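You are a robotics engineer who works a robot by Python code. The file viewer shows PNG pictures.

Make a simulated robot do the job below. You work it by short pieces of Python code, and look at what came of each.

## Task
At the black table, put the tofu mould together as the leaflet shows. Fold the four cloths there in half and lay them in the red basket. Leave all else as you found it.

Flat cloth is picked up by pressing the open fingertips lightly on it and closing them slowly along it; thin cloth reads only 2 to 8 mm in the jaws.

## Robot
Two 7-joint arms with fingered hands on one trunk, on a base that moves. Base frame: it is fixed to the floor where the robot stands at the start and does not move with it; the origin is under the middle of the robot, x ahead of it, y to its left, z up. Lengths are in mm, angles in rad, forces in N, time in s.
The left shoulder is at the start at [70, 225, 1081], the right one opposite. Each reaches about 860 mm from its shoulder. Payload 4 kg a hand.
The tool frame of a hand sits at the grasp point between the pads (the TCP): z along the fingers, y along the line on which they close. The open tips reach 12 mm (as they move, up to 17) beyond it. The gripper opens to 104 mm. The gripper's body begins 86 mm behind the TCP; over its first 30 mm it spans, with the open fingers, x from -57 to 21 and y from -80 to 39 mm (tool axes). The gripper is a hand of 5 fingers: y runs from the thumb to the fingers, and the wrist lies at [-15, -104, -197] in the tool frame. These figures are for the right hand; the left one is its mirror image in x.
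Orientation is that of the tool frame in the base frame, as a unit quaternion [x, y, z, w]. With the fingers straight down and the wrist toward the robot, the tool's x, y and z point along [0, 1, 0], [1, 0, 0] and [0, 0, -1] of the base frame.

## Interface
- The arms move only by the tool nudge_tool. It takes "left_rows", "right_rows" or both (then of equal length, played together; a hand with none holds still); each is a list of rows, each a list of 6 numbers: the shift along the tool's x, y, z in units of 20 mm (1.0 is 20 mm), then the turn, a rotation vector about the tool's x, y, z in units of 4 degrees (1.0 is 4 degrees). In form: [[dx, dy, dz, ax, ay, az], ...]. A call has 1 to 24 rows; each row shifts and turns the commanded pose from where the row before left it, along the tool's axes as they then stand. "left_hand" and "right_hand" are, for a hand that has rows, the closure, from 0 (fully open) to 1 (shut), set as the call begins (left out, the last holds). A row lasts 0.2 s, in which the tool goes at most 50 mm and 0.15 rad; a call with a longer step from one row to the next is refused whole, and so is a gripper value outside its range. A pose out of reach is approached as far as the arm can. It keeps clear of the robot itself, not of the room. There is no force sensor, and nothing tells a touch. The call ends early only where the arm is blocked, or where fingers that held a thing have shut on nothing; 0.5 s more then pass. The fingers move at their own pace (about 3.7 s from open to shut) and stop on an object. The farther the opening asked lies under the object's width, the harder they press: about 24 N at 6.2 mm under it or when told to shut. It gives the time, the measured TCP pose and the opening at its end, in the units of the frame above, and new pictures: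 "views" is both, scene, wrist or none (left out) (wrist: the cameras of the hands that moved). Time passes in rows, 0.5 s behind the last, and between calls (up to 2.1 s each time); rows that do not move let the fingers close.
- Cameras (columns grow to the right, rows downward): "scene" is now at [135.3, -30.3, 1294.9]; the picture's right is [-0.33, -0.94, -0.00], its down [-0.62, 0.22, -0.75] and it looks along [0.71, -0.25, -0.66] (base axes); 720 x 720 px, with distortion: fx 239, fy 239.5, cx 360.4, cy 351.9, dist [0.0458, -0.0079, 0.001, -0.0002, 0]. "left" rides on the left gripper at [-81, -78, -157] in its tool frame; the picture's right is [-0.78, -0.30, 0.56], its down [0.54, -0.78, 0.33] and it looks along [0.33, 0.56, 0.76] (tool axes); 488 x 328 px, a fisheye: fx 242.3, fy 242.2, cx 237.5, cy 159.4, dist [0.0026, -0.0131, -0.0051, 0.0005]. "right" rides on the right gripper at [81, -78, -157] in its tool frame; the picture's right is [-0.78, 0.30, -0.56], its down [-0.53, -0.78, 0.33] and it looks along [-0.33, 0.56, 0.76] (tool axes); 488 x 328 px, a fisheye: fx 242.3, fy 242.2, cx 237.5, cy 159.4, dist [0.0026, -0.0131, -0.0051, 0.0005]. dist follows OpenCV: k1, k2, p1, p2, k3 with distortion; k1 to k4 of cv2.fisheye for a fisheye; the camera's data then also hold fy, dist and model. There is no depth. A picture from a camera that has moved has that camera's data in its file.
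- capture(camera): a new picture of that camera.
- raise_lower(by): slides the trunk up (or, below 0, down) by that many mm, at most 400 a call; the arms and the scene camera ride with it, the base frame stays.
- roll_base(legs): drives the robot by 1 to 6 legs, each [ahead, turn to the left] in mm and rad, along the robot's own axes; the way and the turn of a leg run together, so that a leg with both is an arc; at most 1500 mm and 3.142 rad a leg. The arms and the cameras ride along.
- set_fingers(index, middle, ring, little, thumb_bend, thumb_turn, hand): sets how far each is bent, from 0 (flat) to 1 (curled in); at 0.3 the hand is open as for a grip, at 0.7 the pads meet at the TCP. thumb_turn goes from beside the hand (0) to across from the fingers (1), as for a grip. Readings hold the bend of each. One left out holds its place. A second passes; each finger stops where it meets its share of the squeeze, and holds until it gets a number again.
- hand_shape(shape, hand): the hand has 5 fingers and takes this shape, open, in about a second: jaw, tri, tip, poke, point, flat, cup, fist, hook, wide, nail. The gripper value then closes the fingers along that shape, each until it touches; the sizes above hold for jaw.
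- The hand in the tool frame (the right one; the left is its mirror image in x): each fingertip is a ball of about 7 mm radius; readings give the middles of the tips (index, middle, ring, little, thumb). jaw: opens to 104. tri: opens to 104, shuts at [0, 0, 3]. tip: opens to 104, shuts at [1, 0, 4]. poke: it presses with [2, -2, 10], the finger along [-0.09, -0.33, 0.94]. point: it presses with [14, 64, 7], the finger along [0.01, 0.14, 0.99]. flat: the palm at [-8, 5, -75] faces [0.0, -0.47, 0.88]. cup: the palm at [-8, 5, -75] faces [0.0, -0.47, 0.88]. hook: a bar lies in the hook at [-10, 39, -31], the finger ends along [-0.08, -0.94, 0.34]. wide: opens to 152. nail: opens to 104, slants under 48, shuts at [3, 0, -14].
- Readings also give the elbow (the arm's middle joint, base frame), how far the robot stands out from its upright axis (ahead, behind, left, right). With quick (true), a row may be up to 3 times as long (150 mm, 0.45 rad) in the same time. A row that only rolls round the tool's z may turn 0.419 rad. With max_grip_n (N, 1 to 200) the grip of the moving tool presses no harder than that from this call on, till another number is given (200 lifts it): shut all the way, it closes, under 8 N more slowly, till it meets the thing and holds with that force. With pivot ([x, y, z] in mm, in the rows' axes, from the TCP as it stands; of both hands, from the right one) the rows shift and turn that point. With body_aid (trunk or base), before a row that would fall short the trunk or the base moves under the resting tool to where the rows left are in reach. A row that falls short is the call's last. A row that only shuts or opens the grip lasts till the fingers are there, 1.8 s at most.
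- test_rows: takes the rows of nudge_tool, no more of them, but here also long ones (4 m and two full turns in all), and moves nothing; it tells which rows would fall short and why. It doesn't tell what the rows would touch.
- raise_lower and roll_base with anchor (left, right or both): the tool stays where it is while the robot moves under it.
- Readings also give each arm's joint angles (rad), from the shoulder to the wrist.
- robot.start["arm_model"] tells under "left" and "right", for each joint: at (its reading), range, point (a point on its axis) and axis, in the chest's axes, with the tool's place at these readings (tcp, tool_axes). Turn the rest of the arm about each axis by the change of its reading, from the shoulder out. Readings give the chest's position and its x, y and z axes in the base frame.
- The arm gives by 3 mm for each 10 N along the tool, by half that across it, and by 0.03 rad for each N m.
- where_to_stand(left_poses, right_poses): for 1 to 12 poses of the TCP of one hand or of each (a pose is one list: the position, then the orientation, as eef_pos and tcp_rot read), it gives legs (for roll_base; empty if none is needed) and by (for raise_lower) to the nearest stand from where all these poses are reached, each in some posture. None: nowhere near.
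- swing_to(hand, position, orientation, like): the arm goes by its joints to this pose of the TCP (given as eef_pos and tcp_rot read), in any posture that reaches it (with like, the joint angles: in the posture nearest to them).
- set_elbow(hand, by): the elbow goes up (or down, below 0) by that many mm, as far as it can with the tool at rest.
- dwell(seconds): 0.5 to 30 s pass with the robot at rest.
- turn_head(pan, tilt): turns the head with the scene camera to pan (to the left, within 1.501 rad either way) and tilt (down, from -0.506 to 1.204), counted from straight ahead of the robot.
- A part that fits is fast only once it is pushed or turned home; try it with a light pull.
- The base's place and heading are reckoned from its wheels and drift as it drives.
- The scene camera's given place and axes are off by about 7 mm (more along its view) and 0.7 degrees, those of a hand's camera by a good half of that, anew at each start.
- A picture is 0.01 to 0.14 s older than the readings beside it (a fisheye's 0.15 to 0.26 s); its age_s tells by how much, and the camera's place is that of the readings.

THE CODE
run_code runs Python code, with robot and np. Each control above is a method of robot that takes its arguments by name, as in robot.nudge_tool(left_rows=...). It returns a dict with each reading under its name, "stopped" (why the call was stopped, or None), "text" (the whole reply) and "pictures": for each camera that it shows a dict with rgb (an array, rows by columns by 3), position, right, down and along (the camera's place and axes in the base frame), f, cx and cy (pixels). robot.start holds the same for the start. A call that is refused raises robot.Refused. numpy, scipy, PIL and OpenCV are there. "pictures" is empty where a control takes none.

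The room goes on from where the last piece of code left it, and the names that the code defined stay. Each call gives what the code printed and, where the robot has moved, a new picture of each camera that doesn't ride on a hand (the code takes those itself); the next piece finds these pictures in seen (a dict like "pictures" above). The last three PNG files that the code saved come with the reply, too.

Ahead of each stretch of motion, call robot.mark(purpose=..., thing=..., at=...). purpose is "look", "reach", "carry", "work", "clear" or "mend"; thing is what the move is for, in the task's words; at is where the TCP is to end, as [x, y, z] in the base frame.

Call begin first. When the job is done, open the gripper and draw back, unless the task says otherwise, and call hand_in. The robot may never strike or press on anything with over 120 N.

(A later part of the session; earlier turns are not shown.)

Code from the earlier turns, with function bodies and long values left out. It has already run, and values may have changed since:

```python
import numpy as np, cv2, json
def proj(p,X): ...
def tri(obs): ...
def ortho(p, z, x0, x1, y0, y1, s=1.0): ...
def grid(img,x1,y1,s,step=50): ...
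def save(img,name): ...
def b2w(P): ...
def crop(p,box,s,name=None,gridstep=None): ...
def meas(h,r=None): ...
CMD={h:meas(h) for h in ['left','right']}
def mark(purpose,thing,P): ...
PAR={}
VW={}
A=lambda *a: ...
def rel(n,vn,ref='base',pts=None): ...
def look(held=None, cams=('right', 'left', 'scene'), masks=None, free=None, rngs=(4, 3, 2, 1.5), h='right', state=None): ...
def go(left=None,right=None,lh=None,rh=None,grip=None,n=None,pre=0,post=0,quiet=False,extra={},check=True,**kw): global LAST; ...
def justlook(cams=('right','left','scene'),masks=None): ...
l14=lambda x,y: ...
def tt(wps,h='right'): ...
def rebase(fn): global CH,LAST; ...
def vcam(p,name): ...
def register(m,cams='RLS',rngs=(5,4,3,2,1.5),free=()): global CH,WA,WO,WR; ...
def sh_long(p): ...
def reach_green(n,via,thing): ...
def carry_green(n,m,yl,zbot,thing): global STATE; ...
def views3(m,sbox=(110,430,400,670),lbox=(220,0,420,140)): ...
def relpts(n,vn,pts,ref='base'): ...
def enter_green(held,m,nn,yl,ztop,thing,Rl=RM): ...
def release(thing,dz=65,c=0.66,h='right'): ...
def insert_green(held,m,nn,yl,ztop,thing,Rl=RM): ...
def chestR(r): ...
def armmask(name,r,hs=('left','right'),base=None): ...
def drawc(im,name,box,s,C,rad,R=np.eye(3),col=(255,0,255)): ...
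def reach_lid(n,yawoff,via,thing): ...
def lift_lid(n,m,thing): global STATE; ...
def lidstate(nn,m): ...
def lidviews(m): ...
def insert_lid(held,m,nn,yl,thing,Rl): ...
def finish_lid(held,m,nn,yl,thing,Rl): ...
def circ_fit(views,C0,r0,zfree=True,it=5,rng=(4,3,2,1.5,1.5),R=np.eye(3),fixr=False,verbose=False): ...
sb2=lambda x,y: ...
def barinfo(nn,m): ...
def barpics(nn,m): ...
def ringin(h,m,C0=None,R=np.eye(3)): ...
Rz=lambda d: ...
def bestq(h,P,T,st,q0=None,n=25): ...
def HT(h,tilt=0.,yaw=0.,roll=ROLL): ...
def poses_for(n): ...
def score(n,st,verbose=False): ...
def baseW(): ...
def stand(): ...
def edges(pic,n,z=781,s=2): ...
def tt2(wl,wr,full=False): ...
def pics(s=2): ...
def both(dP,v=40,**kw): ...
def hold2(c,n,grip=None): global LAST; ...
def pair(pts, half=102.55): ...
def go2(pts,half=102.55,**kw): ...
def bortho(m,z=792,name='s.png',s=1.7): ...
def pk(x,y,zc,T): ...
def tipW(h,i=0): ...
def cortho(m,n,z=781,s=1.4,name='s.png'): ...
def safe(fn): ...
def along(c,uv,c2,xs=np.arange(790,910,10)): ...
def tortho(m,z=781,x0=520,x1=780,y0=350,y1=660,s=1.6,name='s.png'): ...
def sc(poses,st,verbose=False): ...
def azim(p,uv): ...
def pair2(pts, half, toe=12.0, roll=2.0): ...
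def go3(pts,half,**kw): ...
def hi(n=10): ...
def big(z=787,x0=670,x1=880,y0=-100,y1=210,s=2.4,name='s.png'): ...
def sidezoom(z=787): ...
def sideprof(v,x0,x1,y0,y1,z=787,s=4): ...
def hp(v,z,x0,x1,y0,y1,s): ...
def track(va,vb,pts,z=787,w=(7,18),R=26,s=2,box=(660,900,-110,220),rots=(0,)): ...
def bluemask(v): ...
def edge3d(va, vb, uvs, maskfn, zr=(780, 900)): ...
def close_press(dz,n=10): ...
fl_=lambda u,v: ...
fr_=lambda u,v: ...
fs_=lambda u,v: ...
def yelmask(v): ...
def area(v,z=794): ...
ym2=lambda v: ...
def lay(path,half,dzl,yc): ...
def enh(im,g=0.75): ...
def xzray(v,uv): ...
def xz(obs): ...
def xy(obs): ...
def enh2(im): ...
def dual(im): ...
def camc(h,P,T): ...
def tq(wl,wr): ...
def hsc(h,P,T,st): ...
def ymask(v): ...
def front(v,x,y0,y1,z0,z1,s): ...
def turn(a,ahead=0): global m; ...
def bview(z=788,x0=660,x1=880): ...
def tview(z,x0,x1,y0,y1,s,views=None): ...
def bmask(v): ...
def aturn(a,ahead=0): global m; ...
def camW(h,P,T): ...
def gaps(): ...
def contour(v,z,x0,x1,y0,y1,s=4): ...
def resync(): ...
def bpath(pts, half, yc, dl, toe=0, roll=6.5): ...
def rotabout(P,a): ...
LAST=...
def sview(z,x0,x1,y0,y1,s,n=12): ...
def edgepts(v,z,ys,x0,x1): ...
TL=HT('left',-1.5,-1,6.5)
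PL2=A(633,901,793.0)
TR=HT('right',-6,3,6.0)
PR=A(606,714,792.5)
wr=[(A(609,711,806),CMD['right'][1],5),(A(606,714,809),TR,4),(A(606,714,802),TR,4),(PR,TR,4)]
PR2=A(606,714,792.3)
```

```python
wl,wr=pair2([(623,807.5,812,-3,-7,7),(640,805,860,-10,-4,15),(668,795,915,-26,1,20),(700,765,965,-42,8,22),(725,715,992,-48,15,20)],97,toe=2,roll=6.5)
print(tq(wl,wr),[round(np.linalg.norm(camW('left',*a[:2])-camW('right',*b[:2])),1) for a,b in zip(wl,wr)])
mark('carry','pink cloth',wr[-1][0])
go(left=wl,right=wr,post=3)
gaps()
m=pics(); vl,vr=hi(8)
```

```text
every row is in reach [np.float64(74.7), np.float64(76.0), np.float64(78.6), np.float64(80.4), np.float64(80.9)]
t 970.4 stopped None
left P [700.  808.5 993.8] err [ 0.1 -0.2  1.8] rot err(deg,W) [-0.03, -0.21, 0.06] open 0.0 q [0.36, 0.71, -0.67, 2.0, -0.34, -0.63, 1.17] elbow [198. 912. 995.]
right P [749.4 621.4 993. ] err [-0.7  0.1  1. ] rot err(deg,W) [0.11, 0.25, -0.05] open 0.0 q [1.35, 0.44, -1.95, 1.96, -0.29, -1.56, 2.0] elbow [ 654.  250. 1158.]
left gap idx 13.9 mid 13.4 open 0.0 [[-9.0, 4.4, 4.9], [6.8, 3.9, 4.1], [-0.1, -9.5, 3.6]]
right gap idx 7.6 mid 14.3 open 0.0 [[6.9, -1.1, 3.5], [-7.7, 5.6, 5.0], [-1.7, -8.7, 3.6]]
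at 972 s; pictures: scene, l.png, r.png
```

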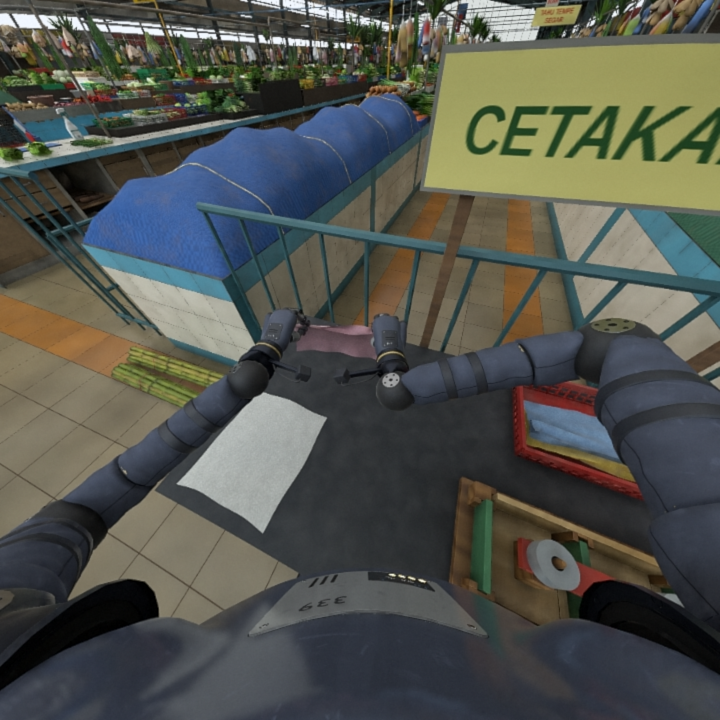

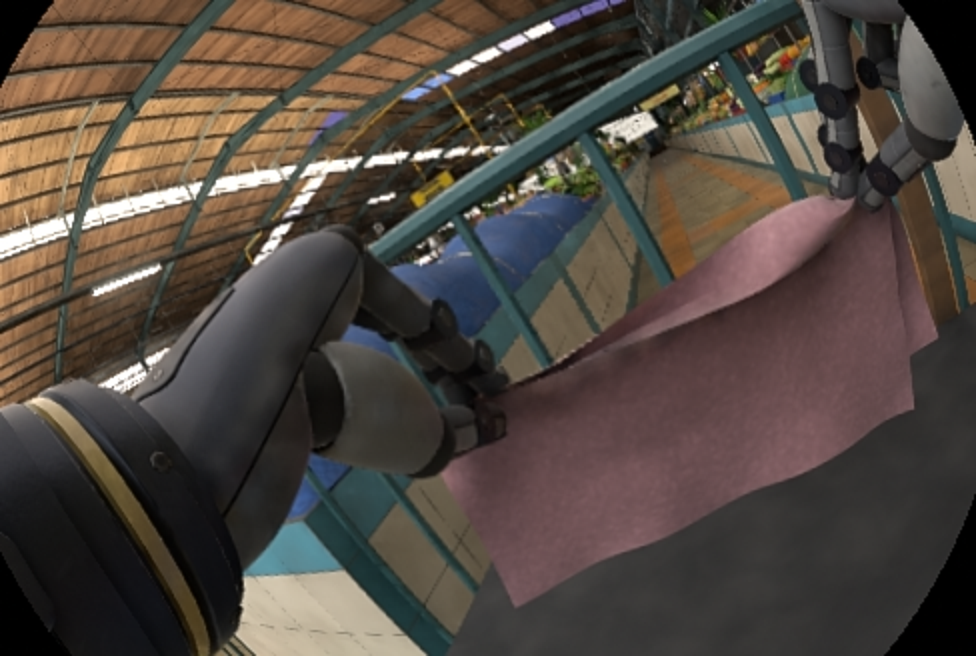

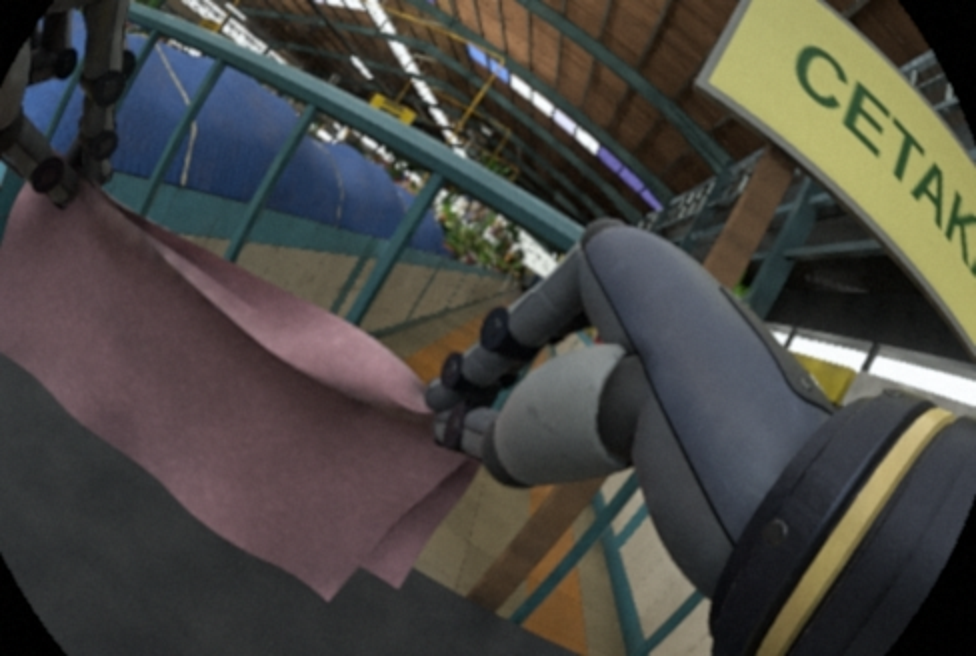

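```python
for nme,a,b in (('near R',(914,408),(329,601)),('far R',(937,337),(400,589))):
    X,e=tri([(vl,np.array(a)/2-0.25),(vr,np.array(b)/2-0.25)]); print(nme,X.round(1),e,(X-meas('right')[0]).round(1),np.linalg.norm(X-meas('right')[0]).round(1))
vs,img=sview(783,600,920,670,1000,2)
uv=proj(vs,A(725,715,940))[0]
x0,y0=int(uv[0])-55,int(uv[1])-35
save(crop(vs,(x0,y0,x0+110,y0+70),10),'u.png'); print(x0,y0)
uv=proj(vs,A(765,60,800))[0]
save(grid(ortho(vs,800,640,900,-100,230,3),900,230,3),'t.png')
```

```text
near R [764.1 620.4 852.9] [array([-0.2, -0.3]), array([-0.1,  0.4])] [  14.7   -1.  -140.1] 140.9
far R [768.7 594.2 884.5] [array([-0., -0.]), array([-0. ,  0.1])] [  19.2  -27.2 -108.5] 113.5
286 305
at 972 s; pictures: u.png, t.png
```

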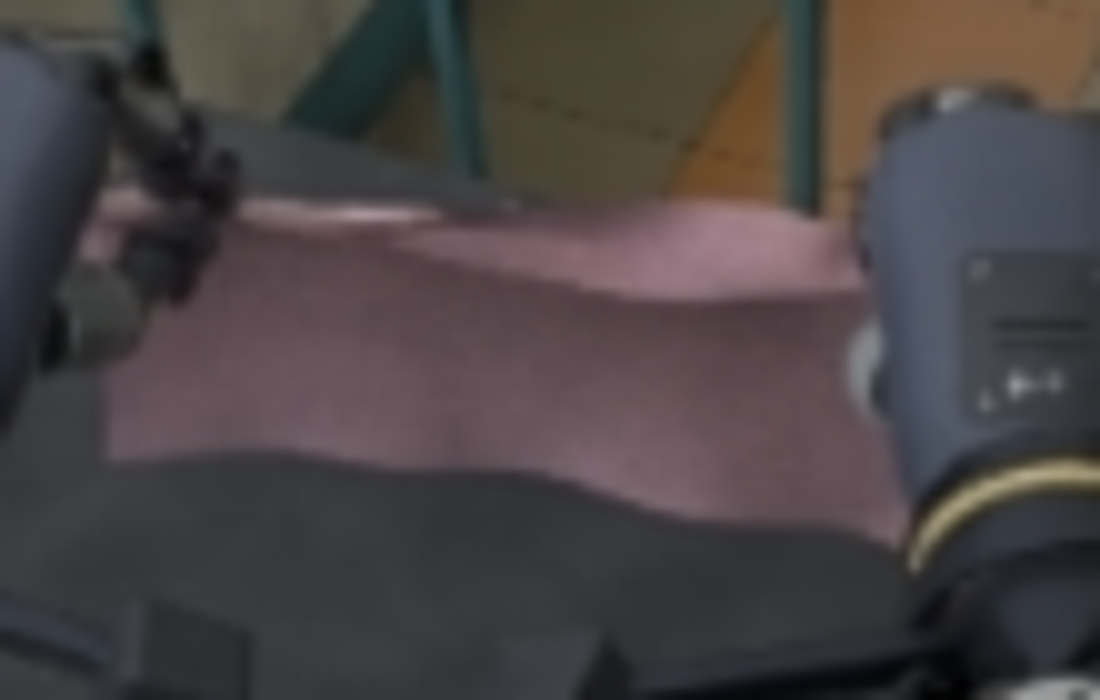

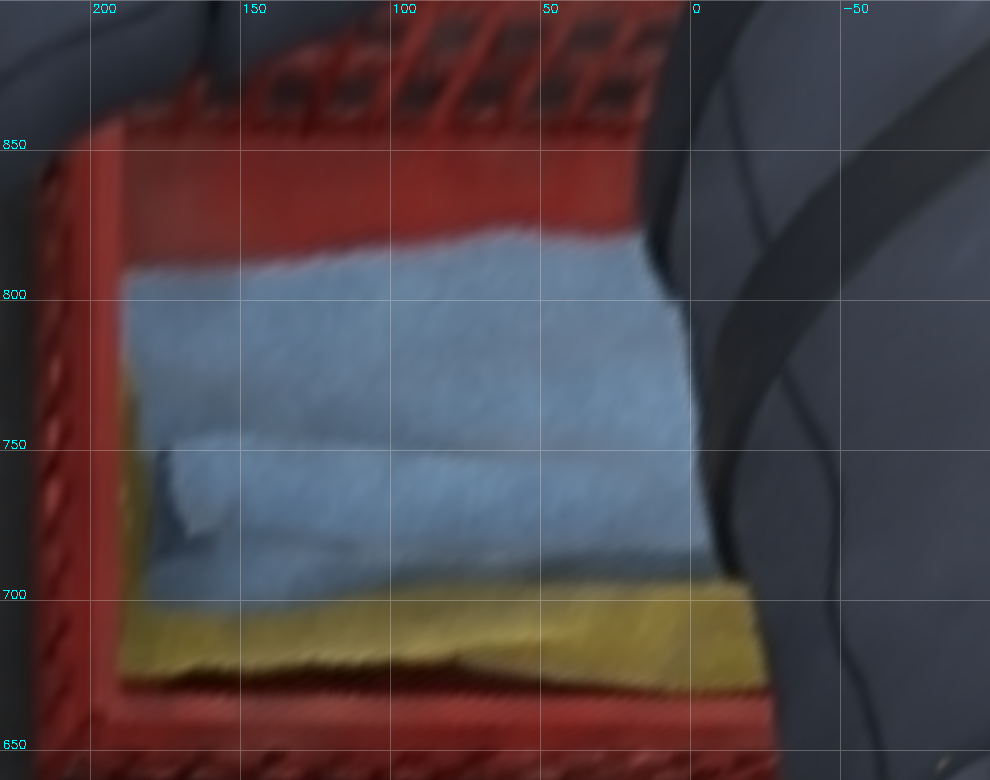

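```python
mark('carry','pink cloth',rotabout(CMD['right'][0],-41.8))
turn(-0.73)
gaps()
vs,img=sview(800,620,920,-120,420,2); save(img,'t.png')
```

```text
None [417.1, -356.3, -0.067] [ 186.3  446.  1231.2]
{'S273': (529, 0.3)}
{'S273': (529, 0.3)}
odo.x=-0.07(0.79) odo.y=-0.66(0.84) odo.c=-1.49(2.51) 
 n_right_273 [0. 0. 0. 0. 0. 0.] +- [0 0 0 0 0 0] 
 n_left_273 [0. 0. 0. 0. 0. 0.] +- [0 0 0 0 0 0] 
 n_S273 [ 0.   0.1  0.1 -0.  -0.1  0.1] +- [0.4 0.4 0.4 0.8 0.8 0.8] 
[ 186.2  445.4  -20.9 1231.2] {'left': array([810.9, 373.3, 993.5]), 'right': array([722.6, 201. , 993.3])} sep 193.7
left gap idx 13.9 mid 13.4 open 0.0 [[-9.0, 4.4, 4.9], [6.8, 3.9, 4.1], [-0.1, -9.5, 3.6]]
right gap idx 7.4 mid 14.3 open 0.0 [[7.4, -1.3, 2.9], [-7.7, 5.6, 5.0], [-1.7, -8.7, 3.6]]
Traceback (most recent call last):
  File "code403", line 4, in <module>
    vs,img=sview(800,620,920,-120,420,2); save(img,'t.png')
           ~~~~~^^^^^^^^^^^^^^^^^^^^^^^^
  File "code380", line 2, in sview
    p,_=avgcap('scene',n); v=dict(vcam(PAR,'S'+m)); v['rgb']=p['rgb']
                                  ~~~~^^^^^^^^^^^
  File "code47", line 4, in vcam
    q=_vcam0(p,name)
KeyError: 'S273'
at 974 s; pictures: scene
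```

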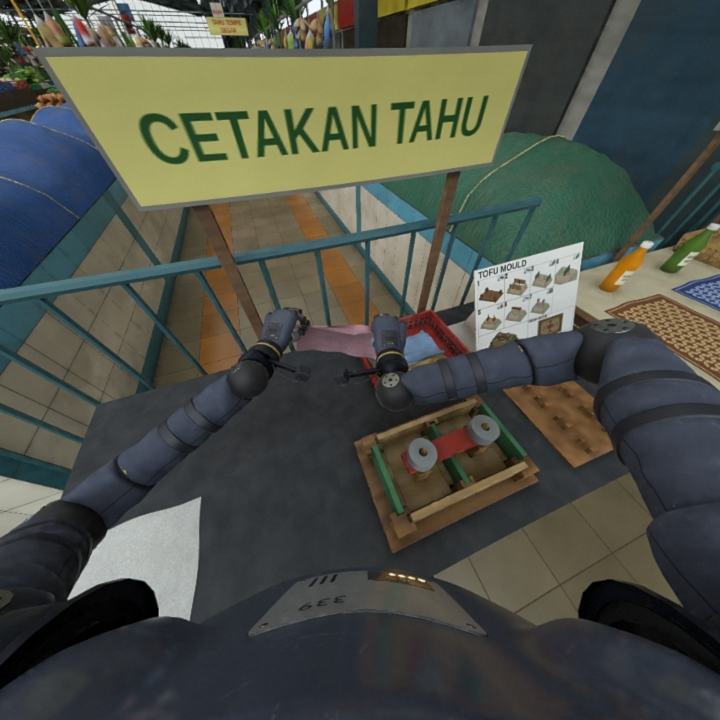

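```python
m=pics()
wl,wr=pair2([(800,215,996,-47,-17,26),(850,125,996,-46,-6,26)],97,toe=1,roll=6.5)
a,b=bpath([(890,72*0+992,-45,18,90),(898,975,-45,12,90),(897,922,-44,13,90)],97,68,-20,toe=1)
wl+=a; wr+=b
print(tq(wl,wr),[round(float(np.linalg.norm(camW('left',*a[:2])-camW('right',*b[:2]))),1) for a,b in zip(wl,wr)])
print([w[0].round() for w in wl],[w[0].round() for w in wr])
```

```text
every row is in reach [74.7, 74.6, 77.2, 77.2, 77.2]
[array([828., 308., 996.]), array([860., 221., 996.]), array([890., 165., 982.]), array([898., 165., 965.]), array([897., 165., 912.])] [array([772., 122., 996.]), array([840.,  29., 996.]), array([ 890.,  -29., 1002.]), array([898., -29., 985.]), array([897., -29., 932.])]
at 974 s; pictures: scene, l.png, r.png
```

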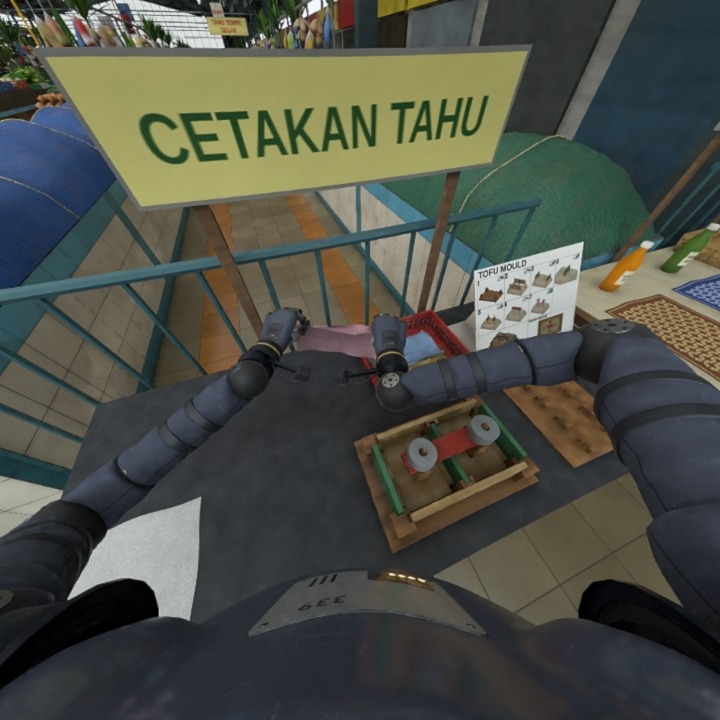

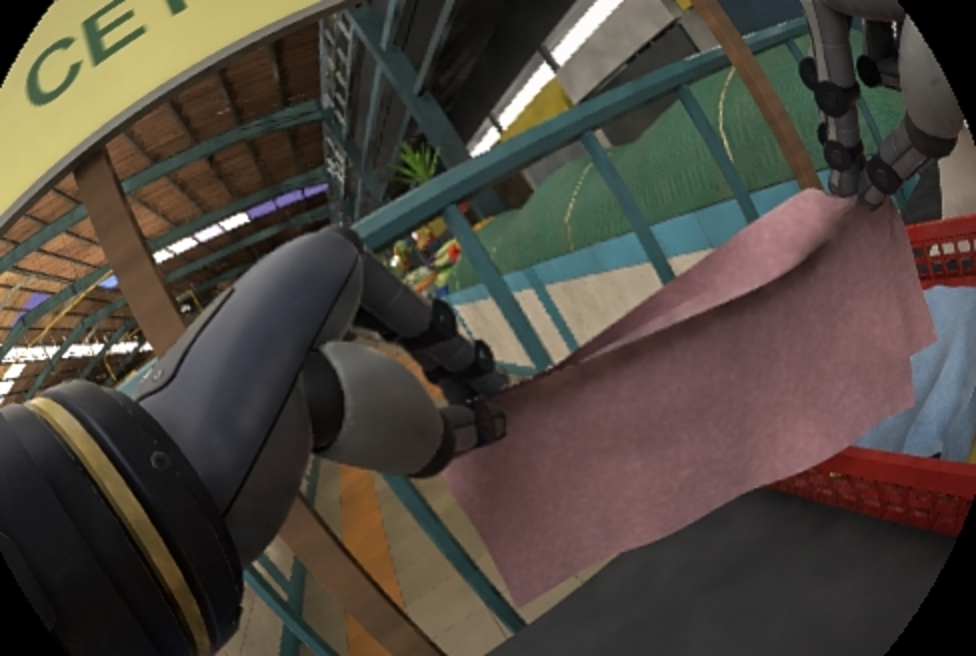

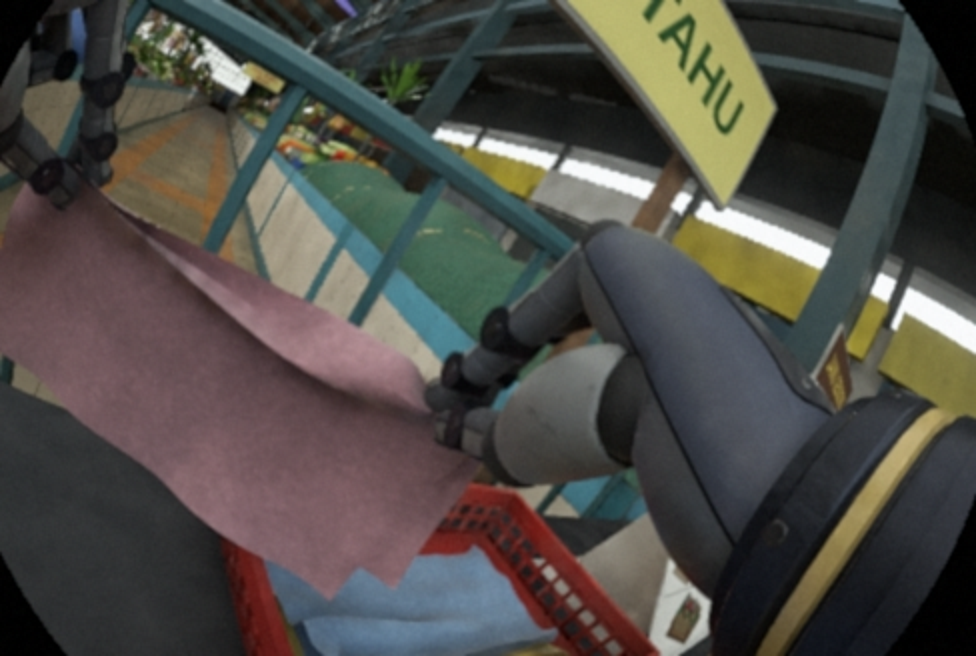

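```python
wl,wr=pair2([(800,215,996,-47,-17,26),(850,125,997,-46,-6,26)],97,toe=1,roll=6.5)
a,b=bpath([(890,994,-45,18,90),(898,976,-45,12,90),(897,922,-44,13,90)],96.7,68,-16,toe=1)
wl+=a; wr+=b
mark('carry','pink cloth',wr[-1][0])
go(left=wl,right=wr,post=1)
gaps()
m=pics()
```

```text
t 979.3 stopped None
left P [897.4 164.5 914.3] err [ 0.4 -0.2  0.3] rot err(deg,W) [-0.17, 0.04, 0.33] open 0.0 q [0.96, -0.11, -1.23, 0.77, -0.62, -1.08, 1.78] elbow [ 565.  482. 1049.]
right P [897.  -28.1 929.9] err [-0.   0.6 -0.1] rot err(deg,W) [0.07, 0.06, 0.15] open 0.0 q [1.0, 0.23, -0.51, 0.46, -1.0, 0.47, 1.56] elbow [ 409.   48. 1070.]
left gap idx 13.6 mid 13.4 open 0.0 [[-8.4, 4.1, 4.3], [6.8, 3.9, 4.1], [-0.1, -9.5, 3.6]]
right gap idx 8.3 mid 14.3 open 0.0 [[6.6, -0.4, 3.5], [-7.7, 5.6, 5.0], [-1.7, -8.7, 3.6]]
at 980 s; pictures: scene, l.png, r.png
```

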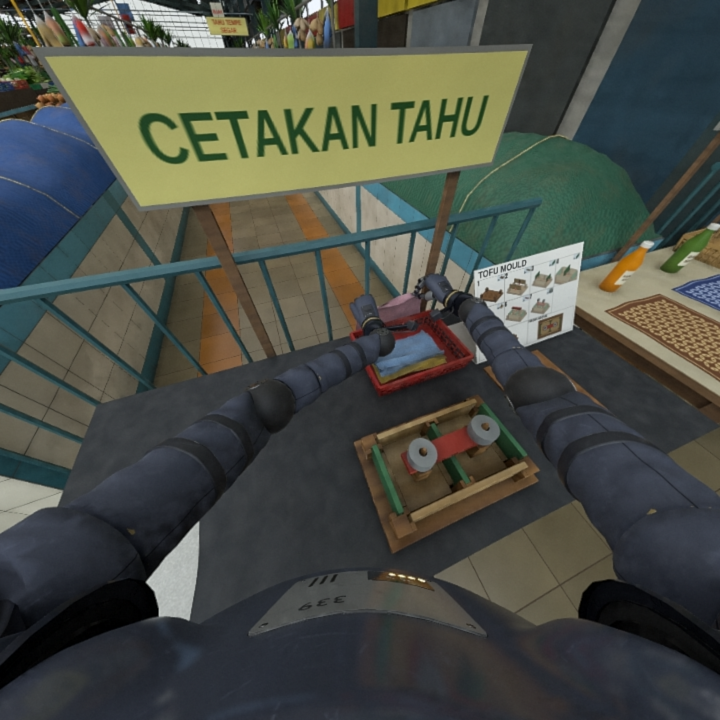

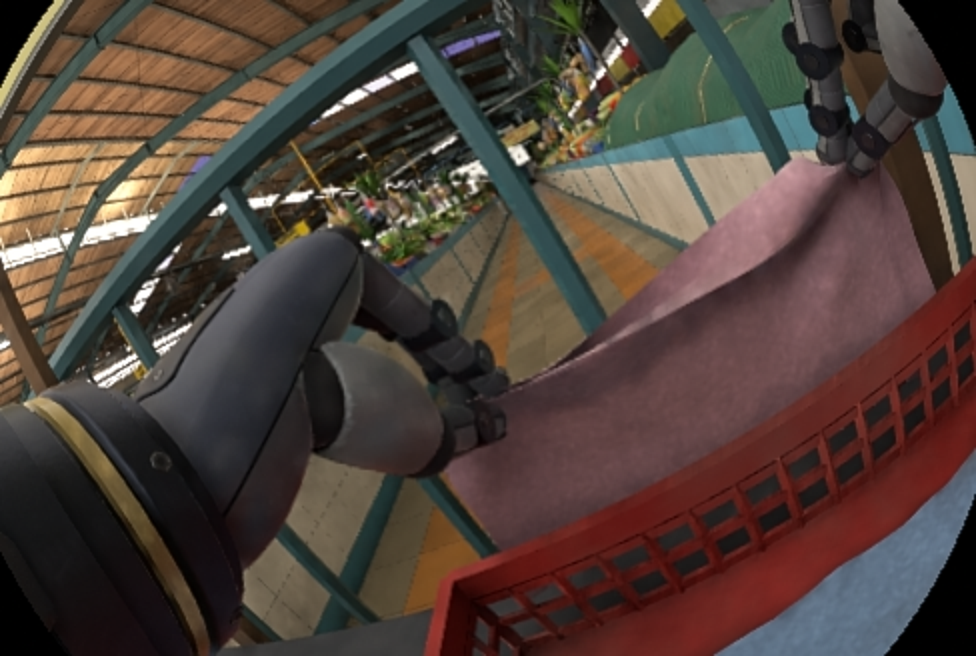

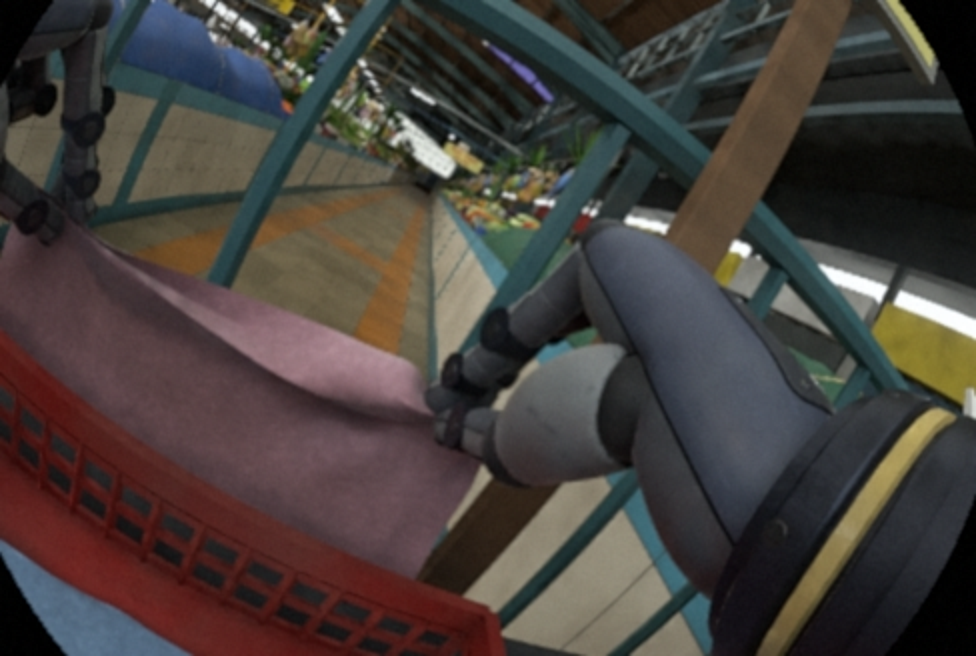

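```python
wl,wr=bpath([(850,900,-36,13,115),(797,870,-27,15,150),(762,848,-18,14,170),(735,833,-8,10,180)],96.7,68,-16,toe=1)
wl[-1]=(wl[-1][0]+A(0,0,2),)+wl[-1][1:]; wr[-1]=(wr[-1][0]-A(0,0,3),)+wr[-1][1:]
print(tq(wl,wr))
mark('carry','pink cloth',wr[-1][0])
go(left=wl,right=wr,post=1)
gaps()
m=pics(); vl,vr=hi(10)
tview(805,660,900,-90,220,2)
```

```text
every row is in reach
t 983.3 stopped None
left P [743.6 164.3 835. ] err [ 0.6 -0.4  0. ] rot err(deg,W) [0.27, 0.02, 0.14] open 0.0 q [0.92, -0.02, -1.31, 1.17, 0.09, -1.39, 1.58] elbow [ 570.  510. 1036.]
right P [727.4 -28.6 830. ] err [0.4 0.1 0. ] rot err(deg,W) [-0.11, -0.01, -0.08] open 0.0 q [0.8, 0.66, -0.88, 1.17, -1.96, 0.7, 3.02] elbow [ 290.  -40. 1051.]
left gap idx 13.6 mid 13.4 open 0.0 [[-8.4, 4.1, 4.3], [6.8, 3.9, 4.1], [-0.1, -9.5, 3.6]]
right gap idx 8.0 mid 14.3 open 0.0 [[8.1, -0.7, 3.9], [-7.7, 5.6, 5.0], [-1.7, -8.7, 3.6]]
at 983 s; pictures: scene, l.png, r.png, s.png
```

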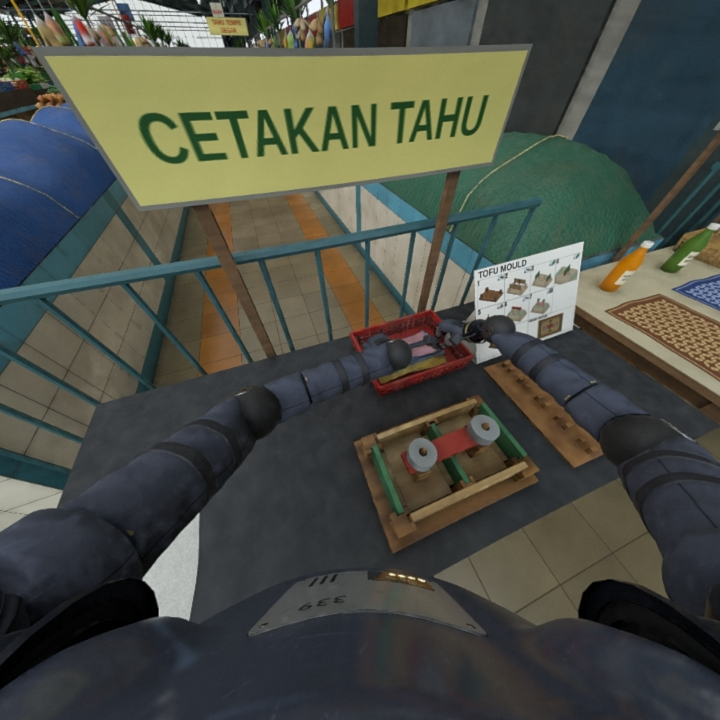

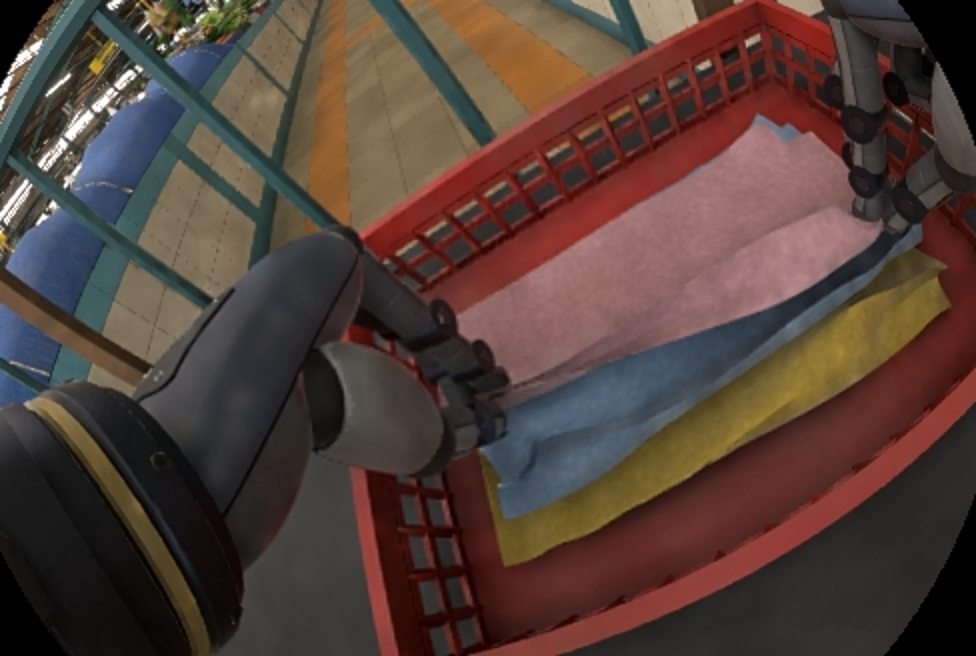

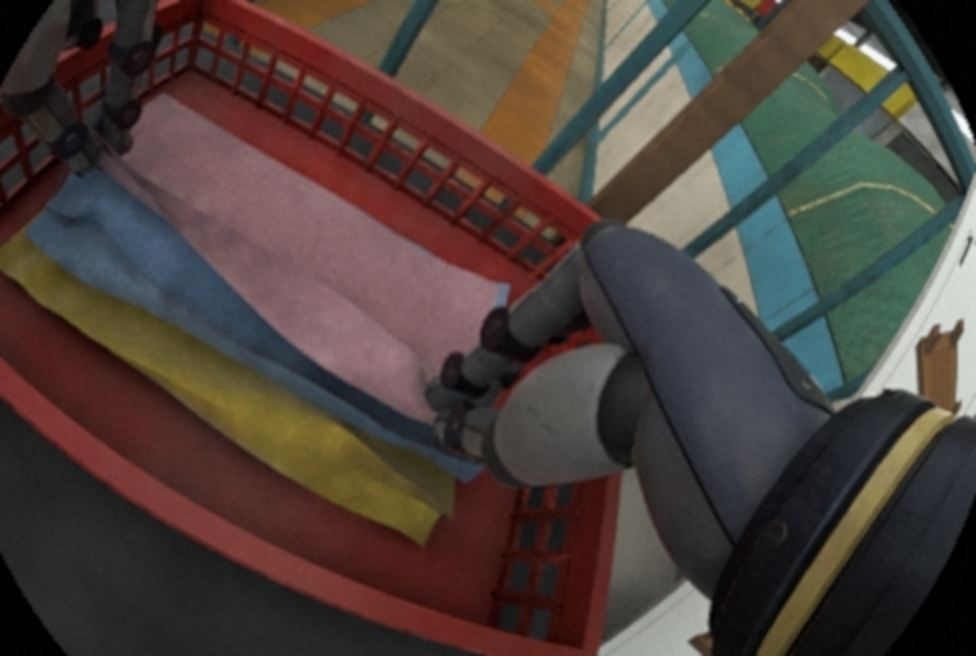

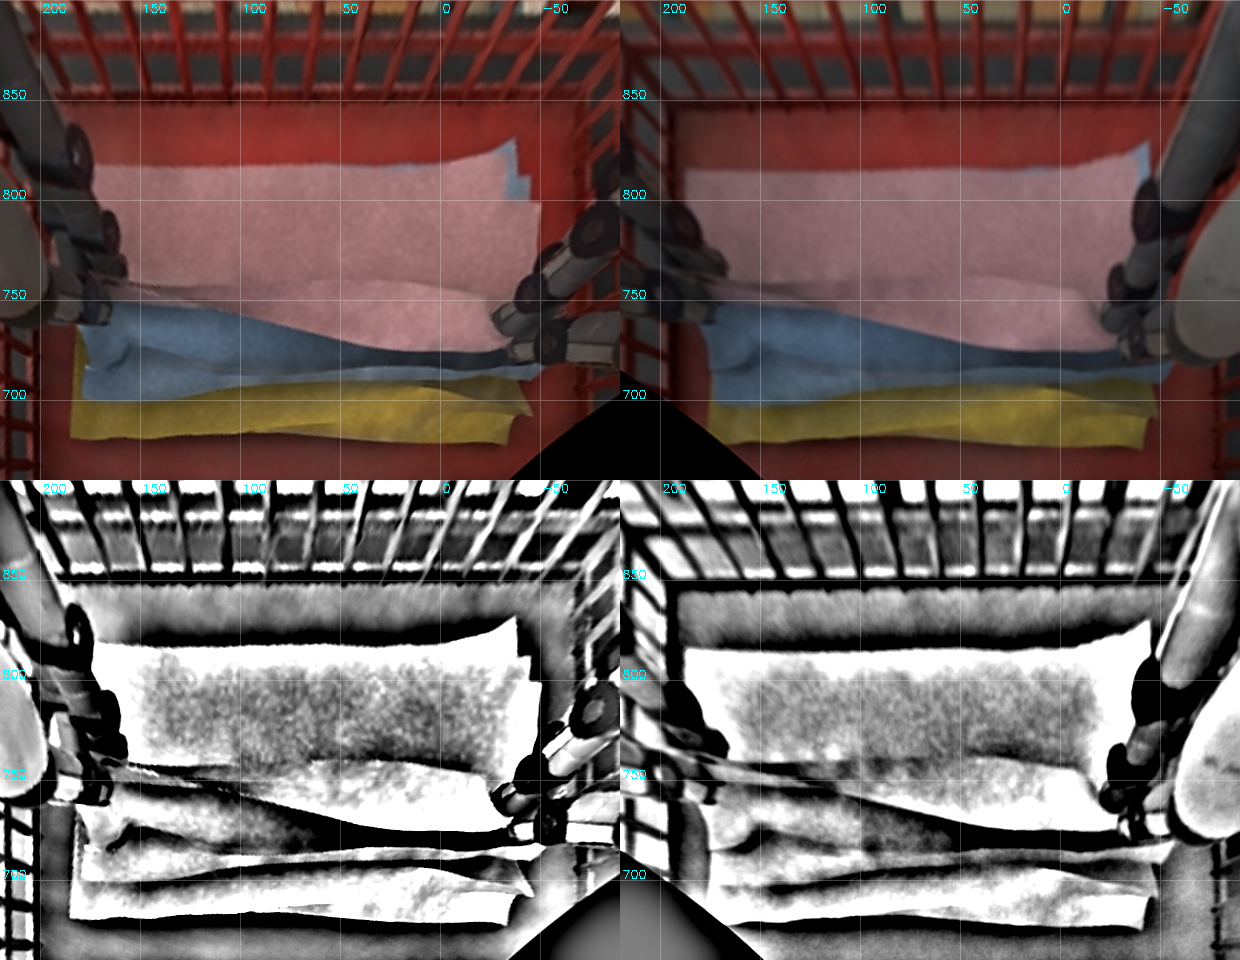

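```python
TL=HT('left',-8,-1,6.5); TR=HT('right',-8,1,6.5)
mark('carry','pink cloth',A(718,-29,825))
go(left=[(A(728,165,830),TL,6)],right=[(A(718,-29,825),TR,6)],quiet=True)
TL=HT('left',-10,-1,6.5); TR=HT('right',-10,1,6.5)
mark('clear','pink cloth',A(722,-29,900))
go(left=[(A(700,165,831),TL,4)],right=[(A(696,-29,826),TR,4)],lh=0.7,rh=0.7,n=7,ease=False,quiet=True)
go(left=[(A(702,166,855),TL,10),(A(722,170,905),HT('left',-16,-1,6.5),16)],right=[(A(700,-30,852),TR,10),(A(722,-34,903),HT('right',-16,1,6.5),16)])
m=pics(); vl,vr=hi(10)
tview(808,660,900,-90,220,2)
```

```text
t 989.4 stopped None
left P [722.3 170.1 905.6] err [0.3 0.1 0.6] rot err(deg,W) [0.07, -0.03, 0.12] open 32.8 q [0.96, 0.02, -1.33, 1.42, 0.0, -1.6, 1.61] elbow [ 583.  519. 1046.]
right P [722.5 -33.9 902.9] err [ 0.5  0.1 -0.1] rot err(deg,W) [0.22, -0.07, -0.03] open 31.3 q [0.66, 0.69, -0.58, 1.39, -2.05, 0.78, 3.01] elbow [ 261.  -40. 1035.]
at 989 s; pictures: scene, l.png, r.png, s.png
```

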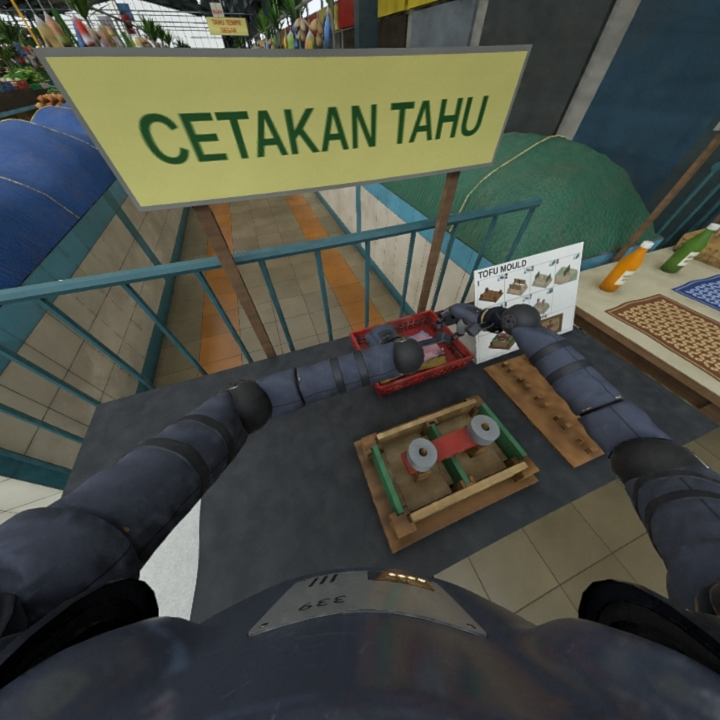

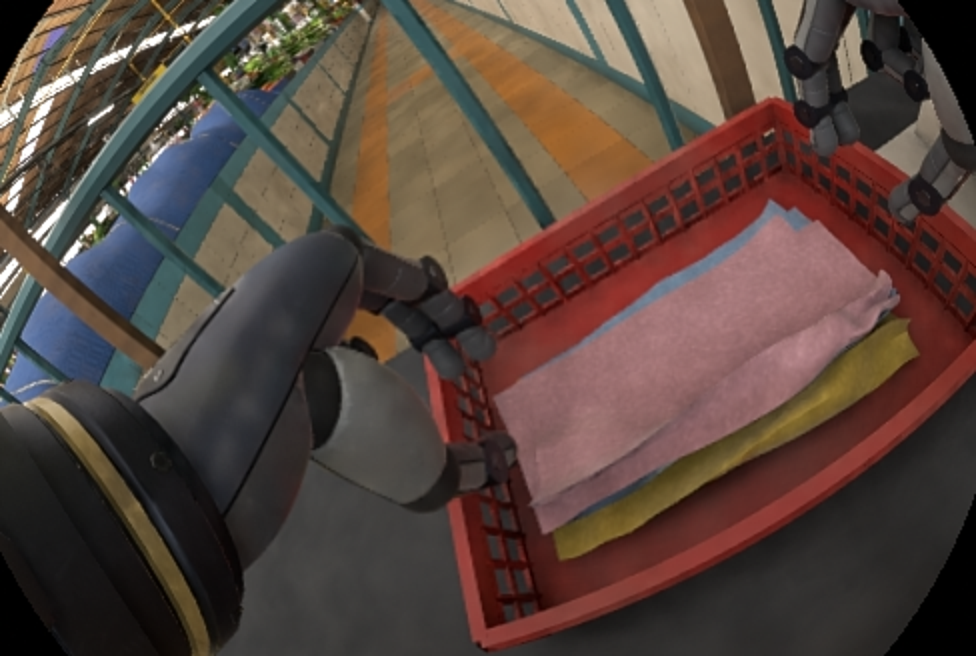

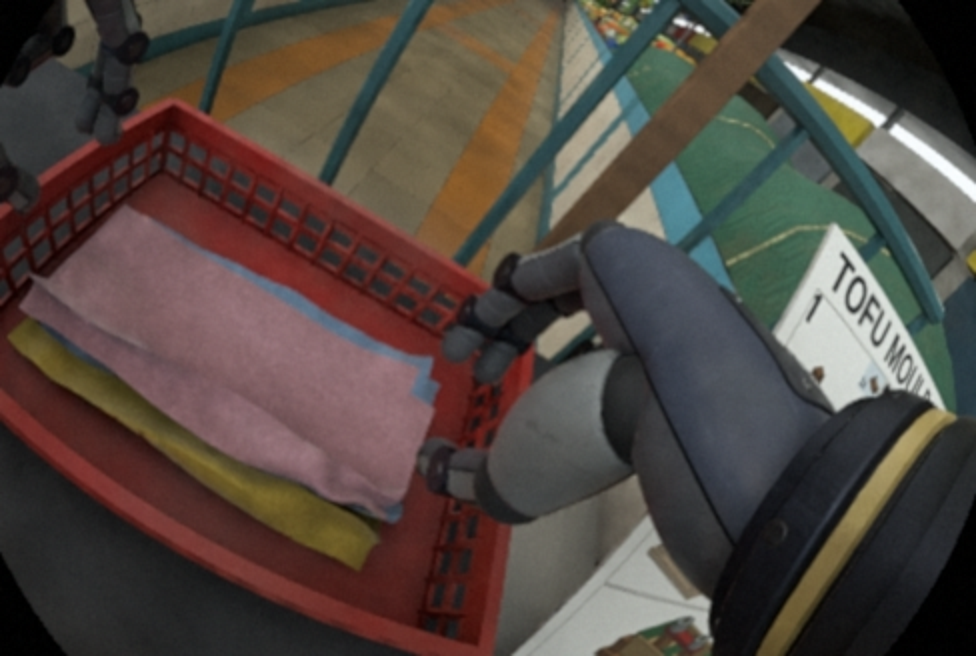

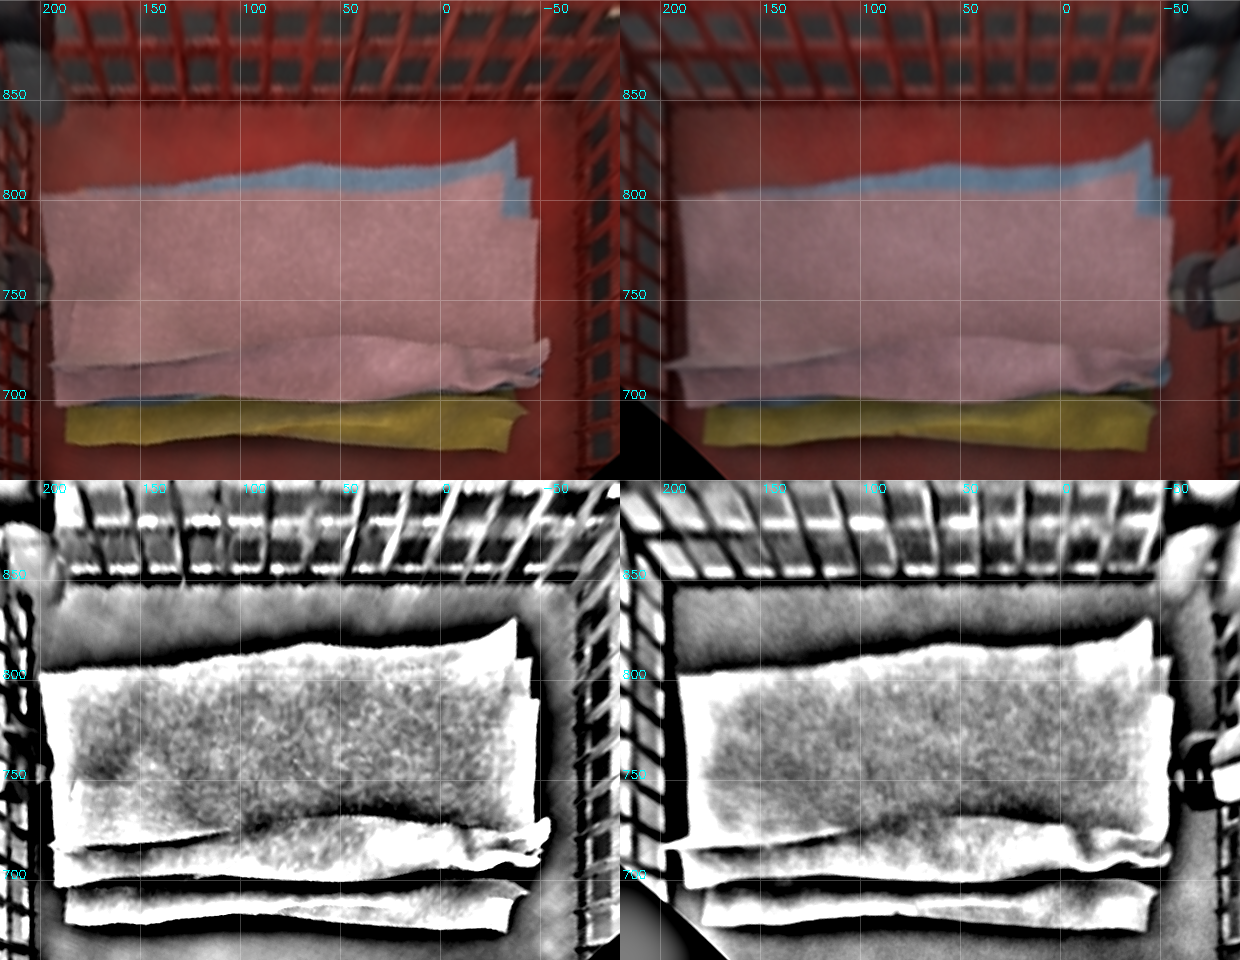

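```python
print(stand()); print(LAST['text'][:1500])
```

```text
(np.float64(186.24148728601315), np.float64(445.3861413096272), np.float64(-20.92853726822172), np.float64(1231.1999999999998))
time_s: 989.4
left_eef_pos: [1012.1, -464.3, 905.6]
left_tcp_rot: [0.6, 0.786, 0.078, 0.128]
left_opening: 32.8
left_shape: tri
left_bend: [0.58, 0.58, 0.95, 0.96, 0.57, 1.0]
left_fingertips: [[-8.7, 22.4, 3.3], [9.0, 22.8, 3.8], [24.7, -7.0, -54.8], [36.1, -7.9, -62.4], [-0.2, -24.3, 2.8]]
left_joint angles: [0.96, 0.016, -1.333, 1.422, 0.002, -1.602, 1.607]
left_elbow: [776.0, -172.0, 1046.0]
right_eef_pos: [1072.2, -659.2, 902.9]
right_tcp_rot: [0.574, 0.804, 0.147, 0.035]
right_opening: 31.3
right_shape: tri
right_bend: [0.58, 0.58, 0.95, 0.96, 0.58, 1.0]
right_fingertips: [[9.8, 23.4, 4.1], [-9.3, 22.6, 4.4], [-24.1, -6.8, -55.3], [-36.1, -7.9, -61.9], [0.6, -22.5, 3.2]]
right_joint angles: [0.661, 0.689, -0.579, 1.386, -2.054, 0.782, 3.007]
right_elbow: [633.0, -801.0, 1035.0]
left joints allow a turn about the tool's z of: [1.571, -0.698]
right joints allow a turn about the tool's z of: [0.0, -1.396]
trunk travel left (down, up): [-726.0, 214.0]
robot x, y, heading: [417.1, -356.3, -0.067]
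stands out: [730.0, 270.0, 310.0, 500.0]
chest position: [418.9, -358.6, 1231.3]
chest axes: [[0.9977, -0.0679, -0.0002], [0.0679, 0.9977, 0.0001], [0.0002, -0.0002, 1.0]]
head pan, tilt: [0.002, 0.85]
at 989 s; pictures: none, as the robot has not moved
```

```python
poses=[(430,830,791,-1.3,105,4),(445,830,791,-1.3,105,4),(450,825,900,-15,100,6),(470,810,990,-42,99,6.5)]
b0=np.array(stand())
def arc(st,d,a):
    h=np.radians(st[2]); 
    if abs(a)<1e-6: return (st[0]+d*np.cos(h),st[1]+d*np.sin(h),st[2],st[3])
    R=d/a; return (st[0]+R*(np.sin(h+a)-np.sin(h)),st[1]-R*(np.cos(h+a)-np.cos(h)),st[2]+np.degrees(a),st[3])
for d in (0,-120,-200,-280):
    for a in (0.55,0.7,0.9):
        s1=arc(b0,d,a); s2=arc(arc(b0,d,0),0,a)
        print(d,a,'arc',np.round(s1[:3]),sc(poses,s1),' two',np.round(s2[:3]),sc(poses,s2) if d else '')
```

```text
0 0.55 arc [186. 445.  11.] [0.03, 0.04, -0.08, -0.07]  two [186. 445.  11.] 
0 0.7 arc [186. 445.  19.] [0.11, 0.13, -0.11, -0.51]  two [186. 445.  19.] 
0 0.9 arc [186. 445.  31.] [0.05, 0.07, 0.02, -0.39]  two [186. 445.  31.] 
-120 0.55 arc [ 68. 456.  11.] [0.14, 0.14, 0.13, 0.13]  two [ 74. 488.  11.] [0.23, 0.24, 0.1, 0.2]
-120 0.7 arc [ 69. 447.  19.] [0.25, 0.27, 0.09, -0.06]  two [ 74. 488.  19.] [0.27, 0.3, 0.02, 0.26]
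-120 0.9 arc [ 71. 436.  31.] [0.25, 0.27, 0.03, -0.0]  two [ 74. 488.  31.] [0.19, 0.21, 0.04, 0.32]
-200 0.55 arc [-10. 463.  11.] [0.18, 0.18, 0.22, 0.16]  two [ -1. 517.  11.] [0.36, 0.36, 0.25, 0.1]
-200 0.7 arc [-10. 448.  19.] [0.31, 0.31, 0.26, 0.06]  two [ -1. 517.  19.] [0.4, 0.43, 0.17, 0.2]
-200 0.9 arc [ -6. 429.  31.] [0.4, 0.43, 0.16, 0.19]  two [ -1. 517.  31.] [0.32, 0.35, 0.07, 0.27]
-280 0.55 arc [-89. 470.  11.] [0.19, 0.17, 0.26, 0.31]  two [-75. 545.  11.] [0.45, 0.44, 0.42, 0.29]
-280 0.7 arc [-88. 450.  19.] [0.32, 0.31, 0.39, 0.27]  two [-75. 545.  19.] [0.55, 0.58, 0.34, 0.19]
-280 0.9 arc [-83. 422.  31.] [0.43, 0.3, 0.35, 0.15]  two [-75. 545.  31.] [0.48, 0.51, 0.25, 0.08]
at 989 s; pictures: none, as the robot has not moved
```

```python
seenp=[]
for k in VW:
    if k.startswith('S'):
        try:
            v=vcam(PAR,k); p=v['position']; key=(round(p[0]/60),round(p[1]/60),round(np.degrees(np.arctan2(v['along'][1],v['along'][0]))/15))
            if key not in seenp: seenp.append(key); print(k,p.round(),round(np.degrees(np.arctan2(v['along'][1],v['along'][0]))),round(np.degrees(np.arcsin(-v['along'][2]))))
        except Exception as e: print(k,e)
print('start in W',b2w([0,0,0]))
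```

```text
S2 [ 141.  -32. 1440.] -19 42
S20 [ 264.   -7. 1440.] -12 42
S75 [ 252.   55. 1428.] 28 49
S77 [ 235.  327. 1428.] 25 49
S112 [ 321.  432. 1428.] 3 49
S169 [ 323.  451. 1428.] 4 49
S189 [ 314.  394. 1428.] -20 49
S254 [ 316.  494. 1435.] 22 49
start in W [-108.7  911.3    0. ]
at 989 s; pictures: none, as the robot has not moved
```

```python
st1=arc(b0,-250,0.7); print(np.round(st1,1))
def ride(P,s0,s1): 
    r=Rz(-s0[2])@(P-A(s0[0],s0[1],0)); return A(s1[0],s1[1],0)+Rz(s1[2])@r
for f in (0.25,0.5,0.75,1):
    s=arc(b0,-250*f,0.7*f); print([ride(CMD[h][0],b0,s).round() for h in CMD],[ride(b2w(LAST[h+'_elbow']),b0,s).round() for h in CMD])
mark('reach','white cloth',ride(CMD['right'][0],b0,st1))
r=rebase(lambda: robot.roll_base(legs=[[-250,0.7]]))
print(np.round(stand(),1),{h:CMD[h][0].round(1) for h in CMD})
m=pics()
vs,img=sview(782,240,620,660,1010,3,n=16); save(img,'t.png')
```

```text
[ -58.7  449.1   19.2 1231.2]
[array([702., 285., 905.]), array([737.,  84., 903.])] [array([ 504.,  604., 1046.]), array([ 284.,   -3., 1035.])]
[array([662., 394., 905.]), array([732., 202., 903.])] [array([ 411.,  674., 1046.]), array([ 301.,   38., 1035.])]
[array([603., 495., 905.]), array([706., 318., 903.])] [array([ 308.,  727., 1046.]), array([ 310.,   82., 1035.])]
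[array([529., 584., 905.]), array([660., 428., 903.])] [array([ 197.,  761., 1046.]), array([ 311.,  126., 1035.])]
None [178.6, -431.3, 0.619] [ -66.2  448.1 1231.3]
[ -66.2  448.1   18.4 1231.3] {'left': array([522.5, 575.3, 906.3]), 'right': array([652.8, 418.5, 903.7])}
at 992 s; pictures: scene, l.png, r.png, t.png
```

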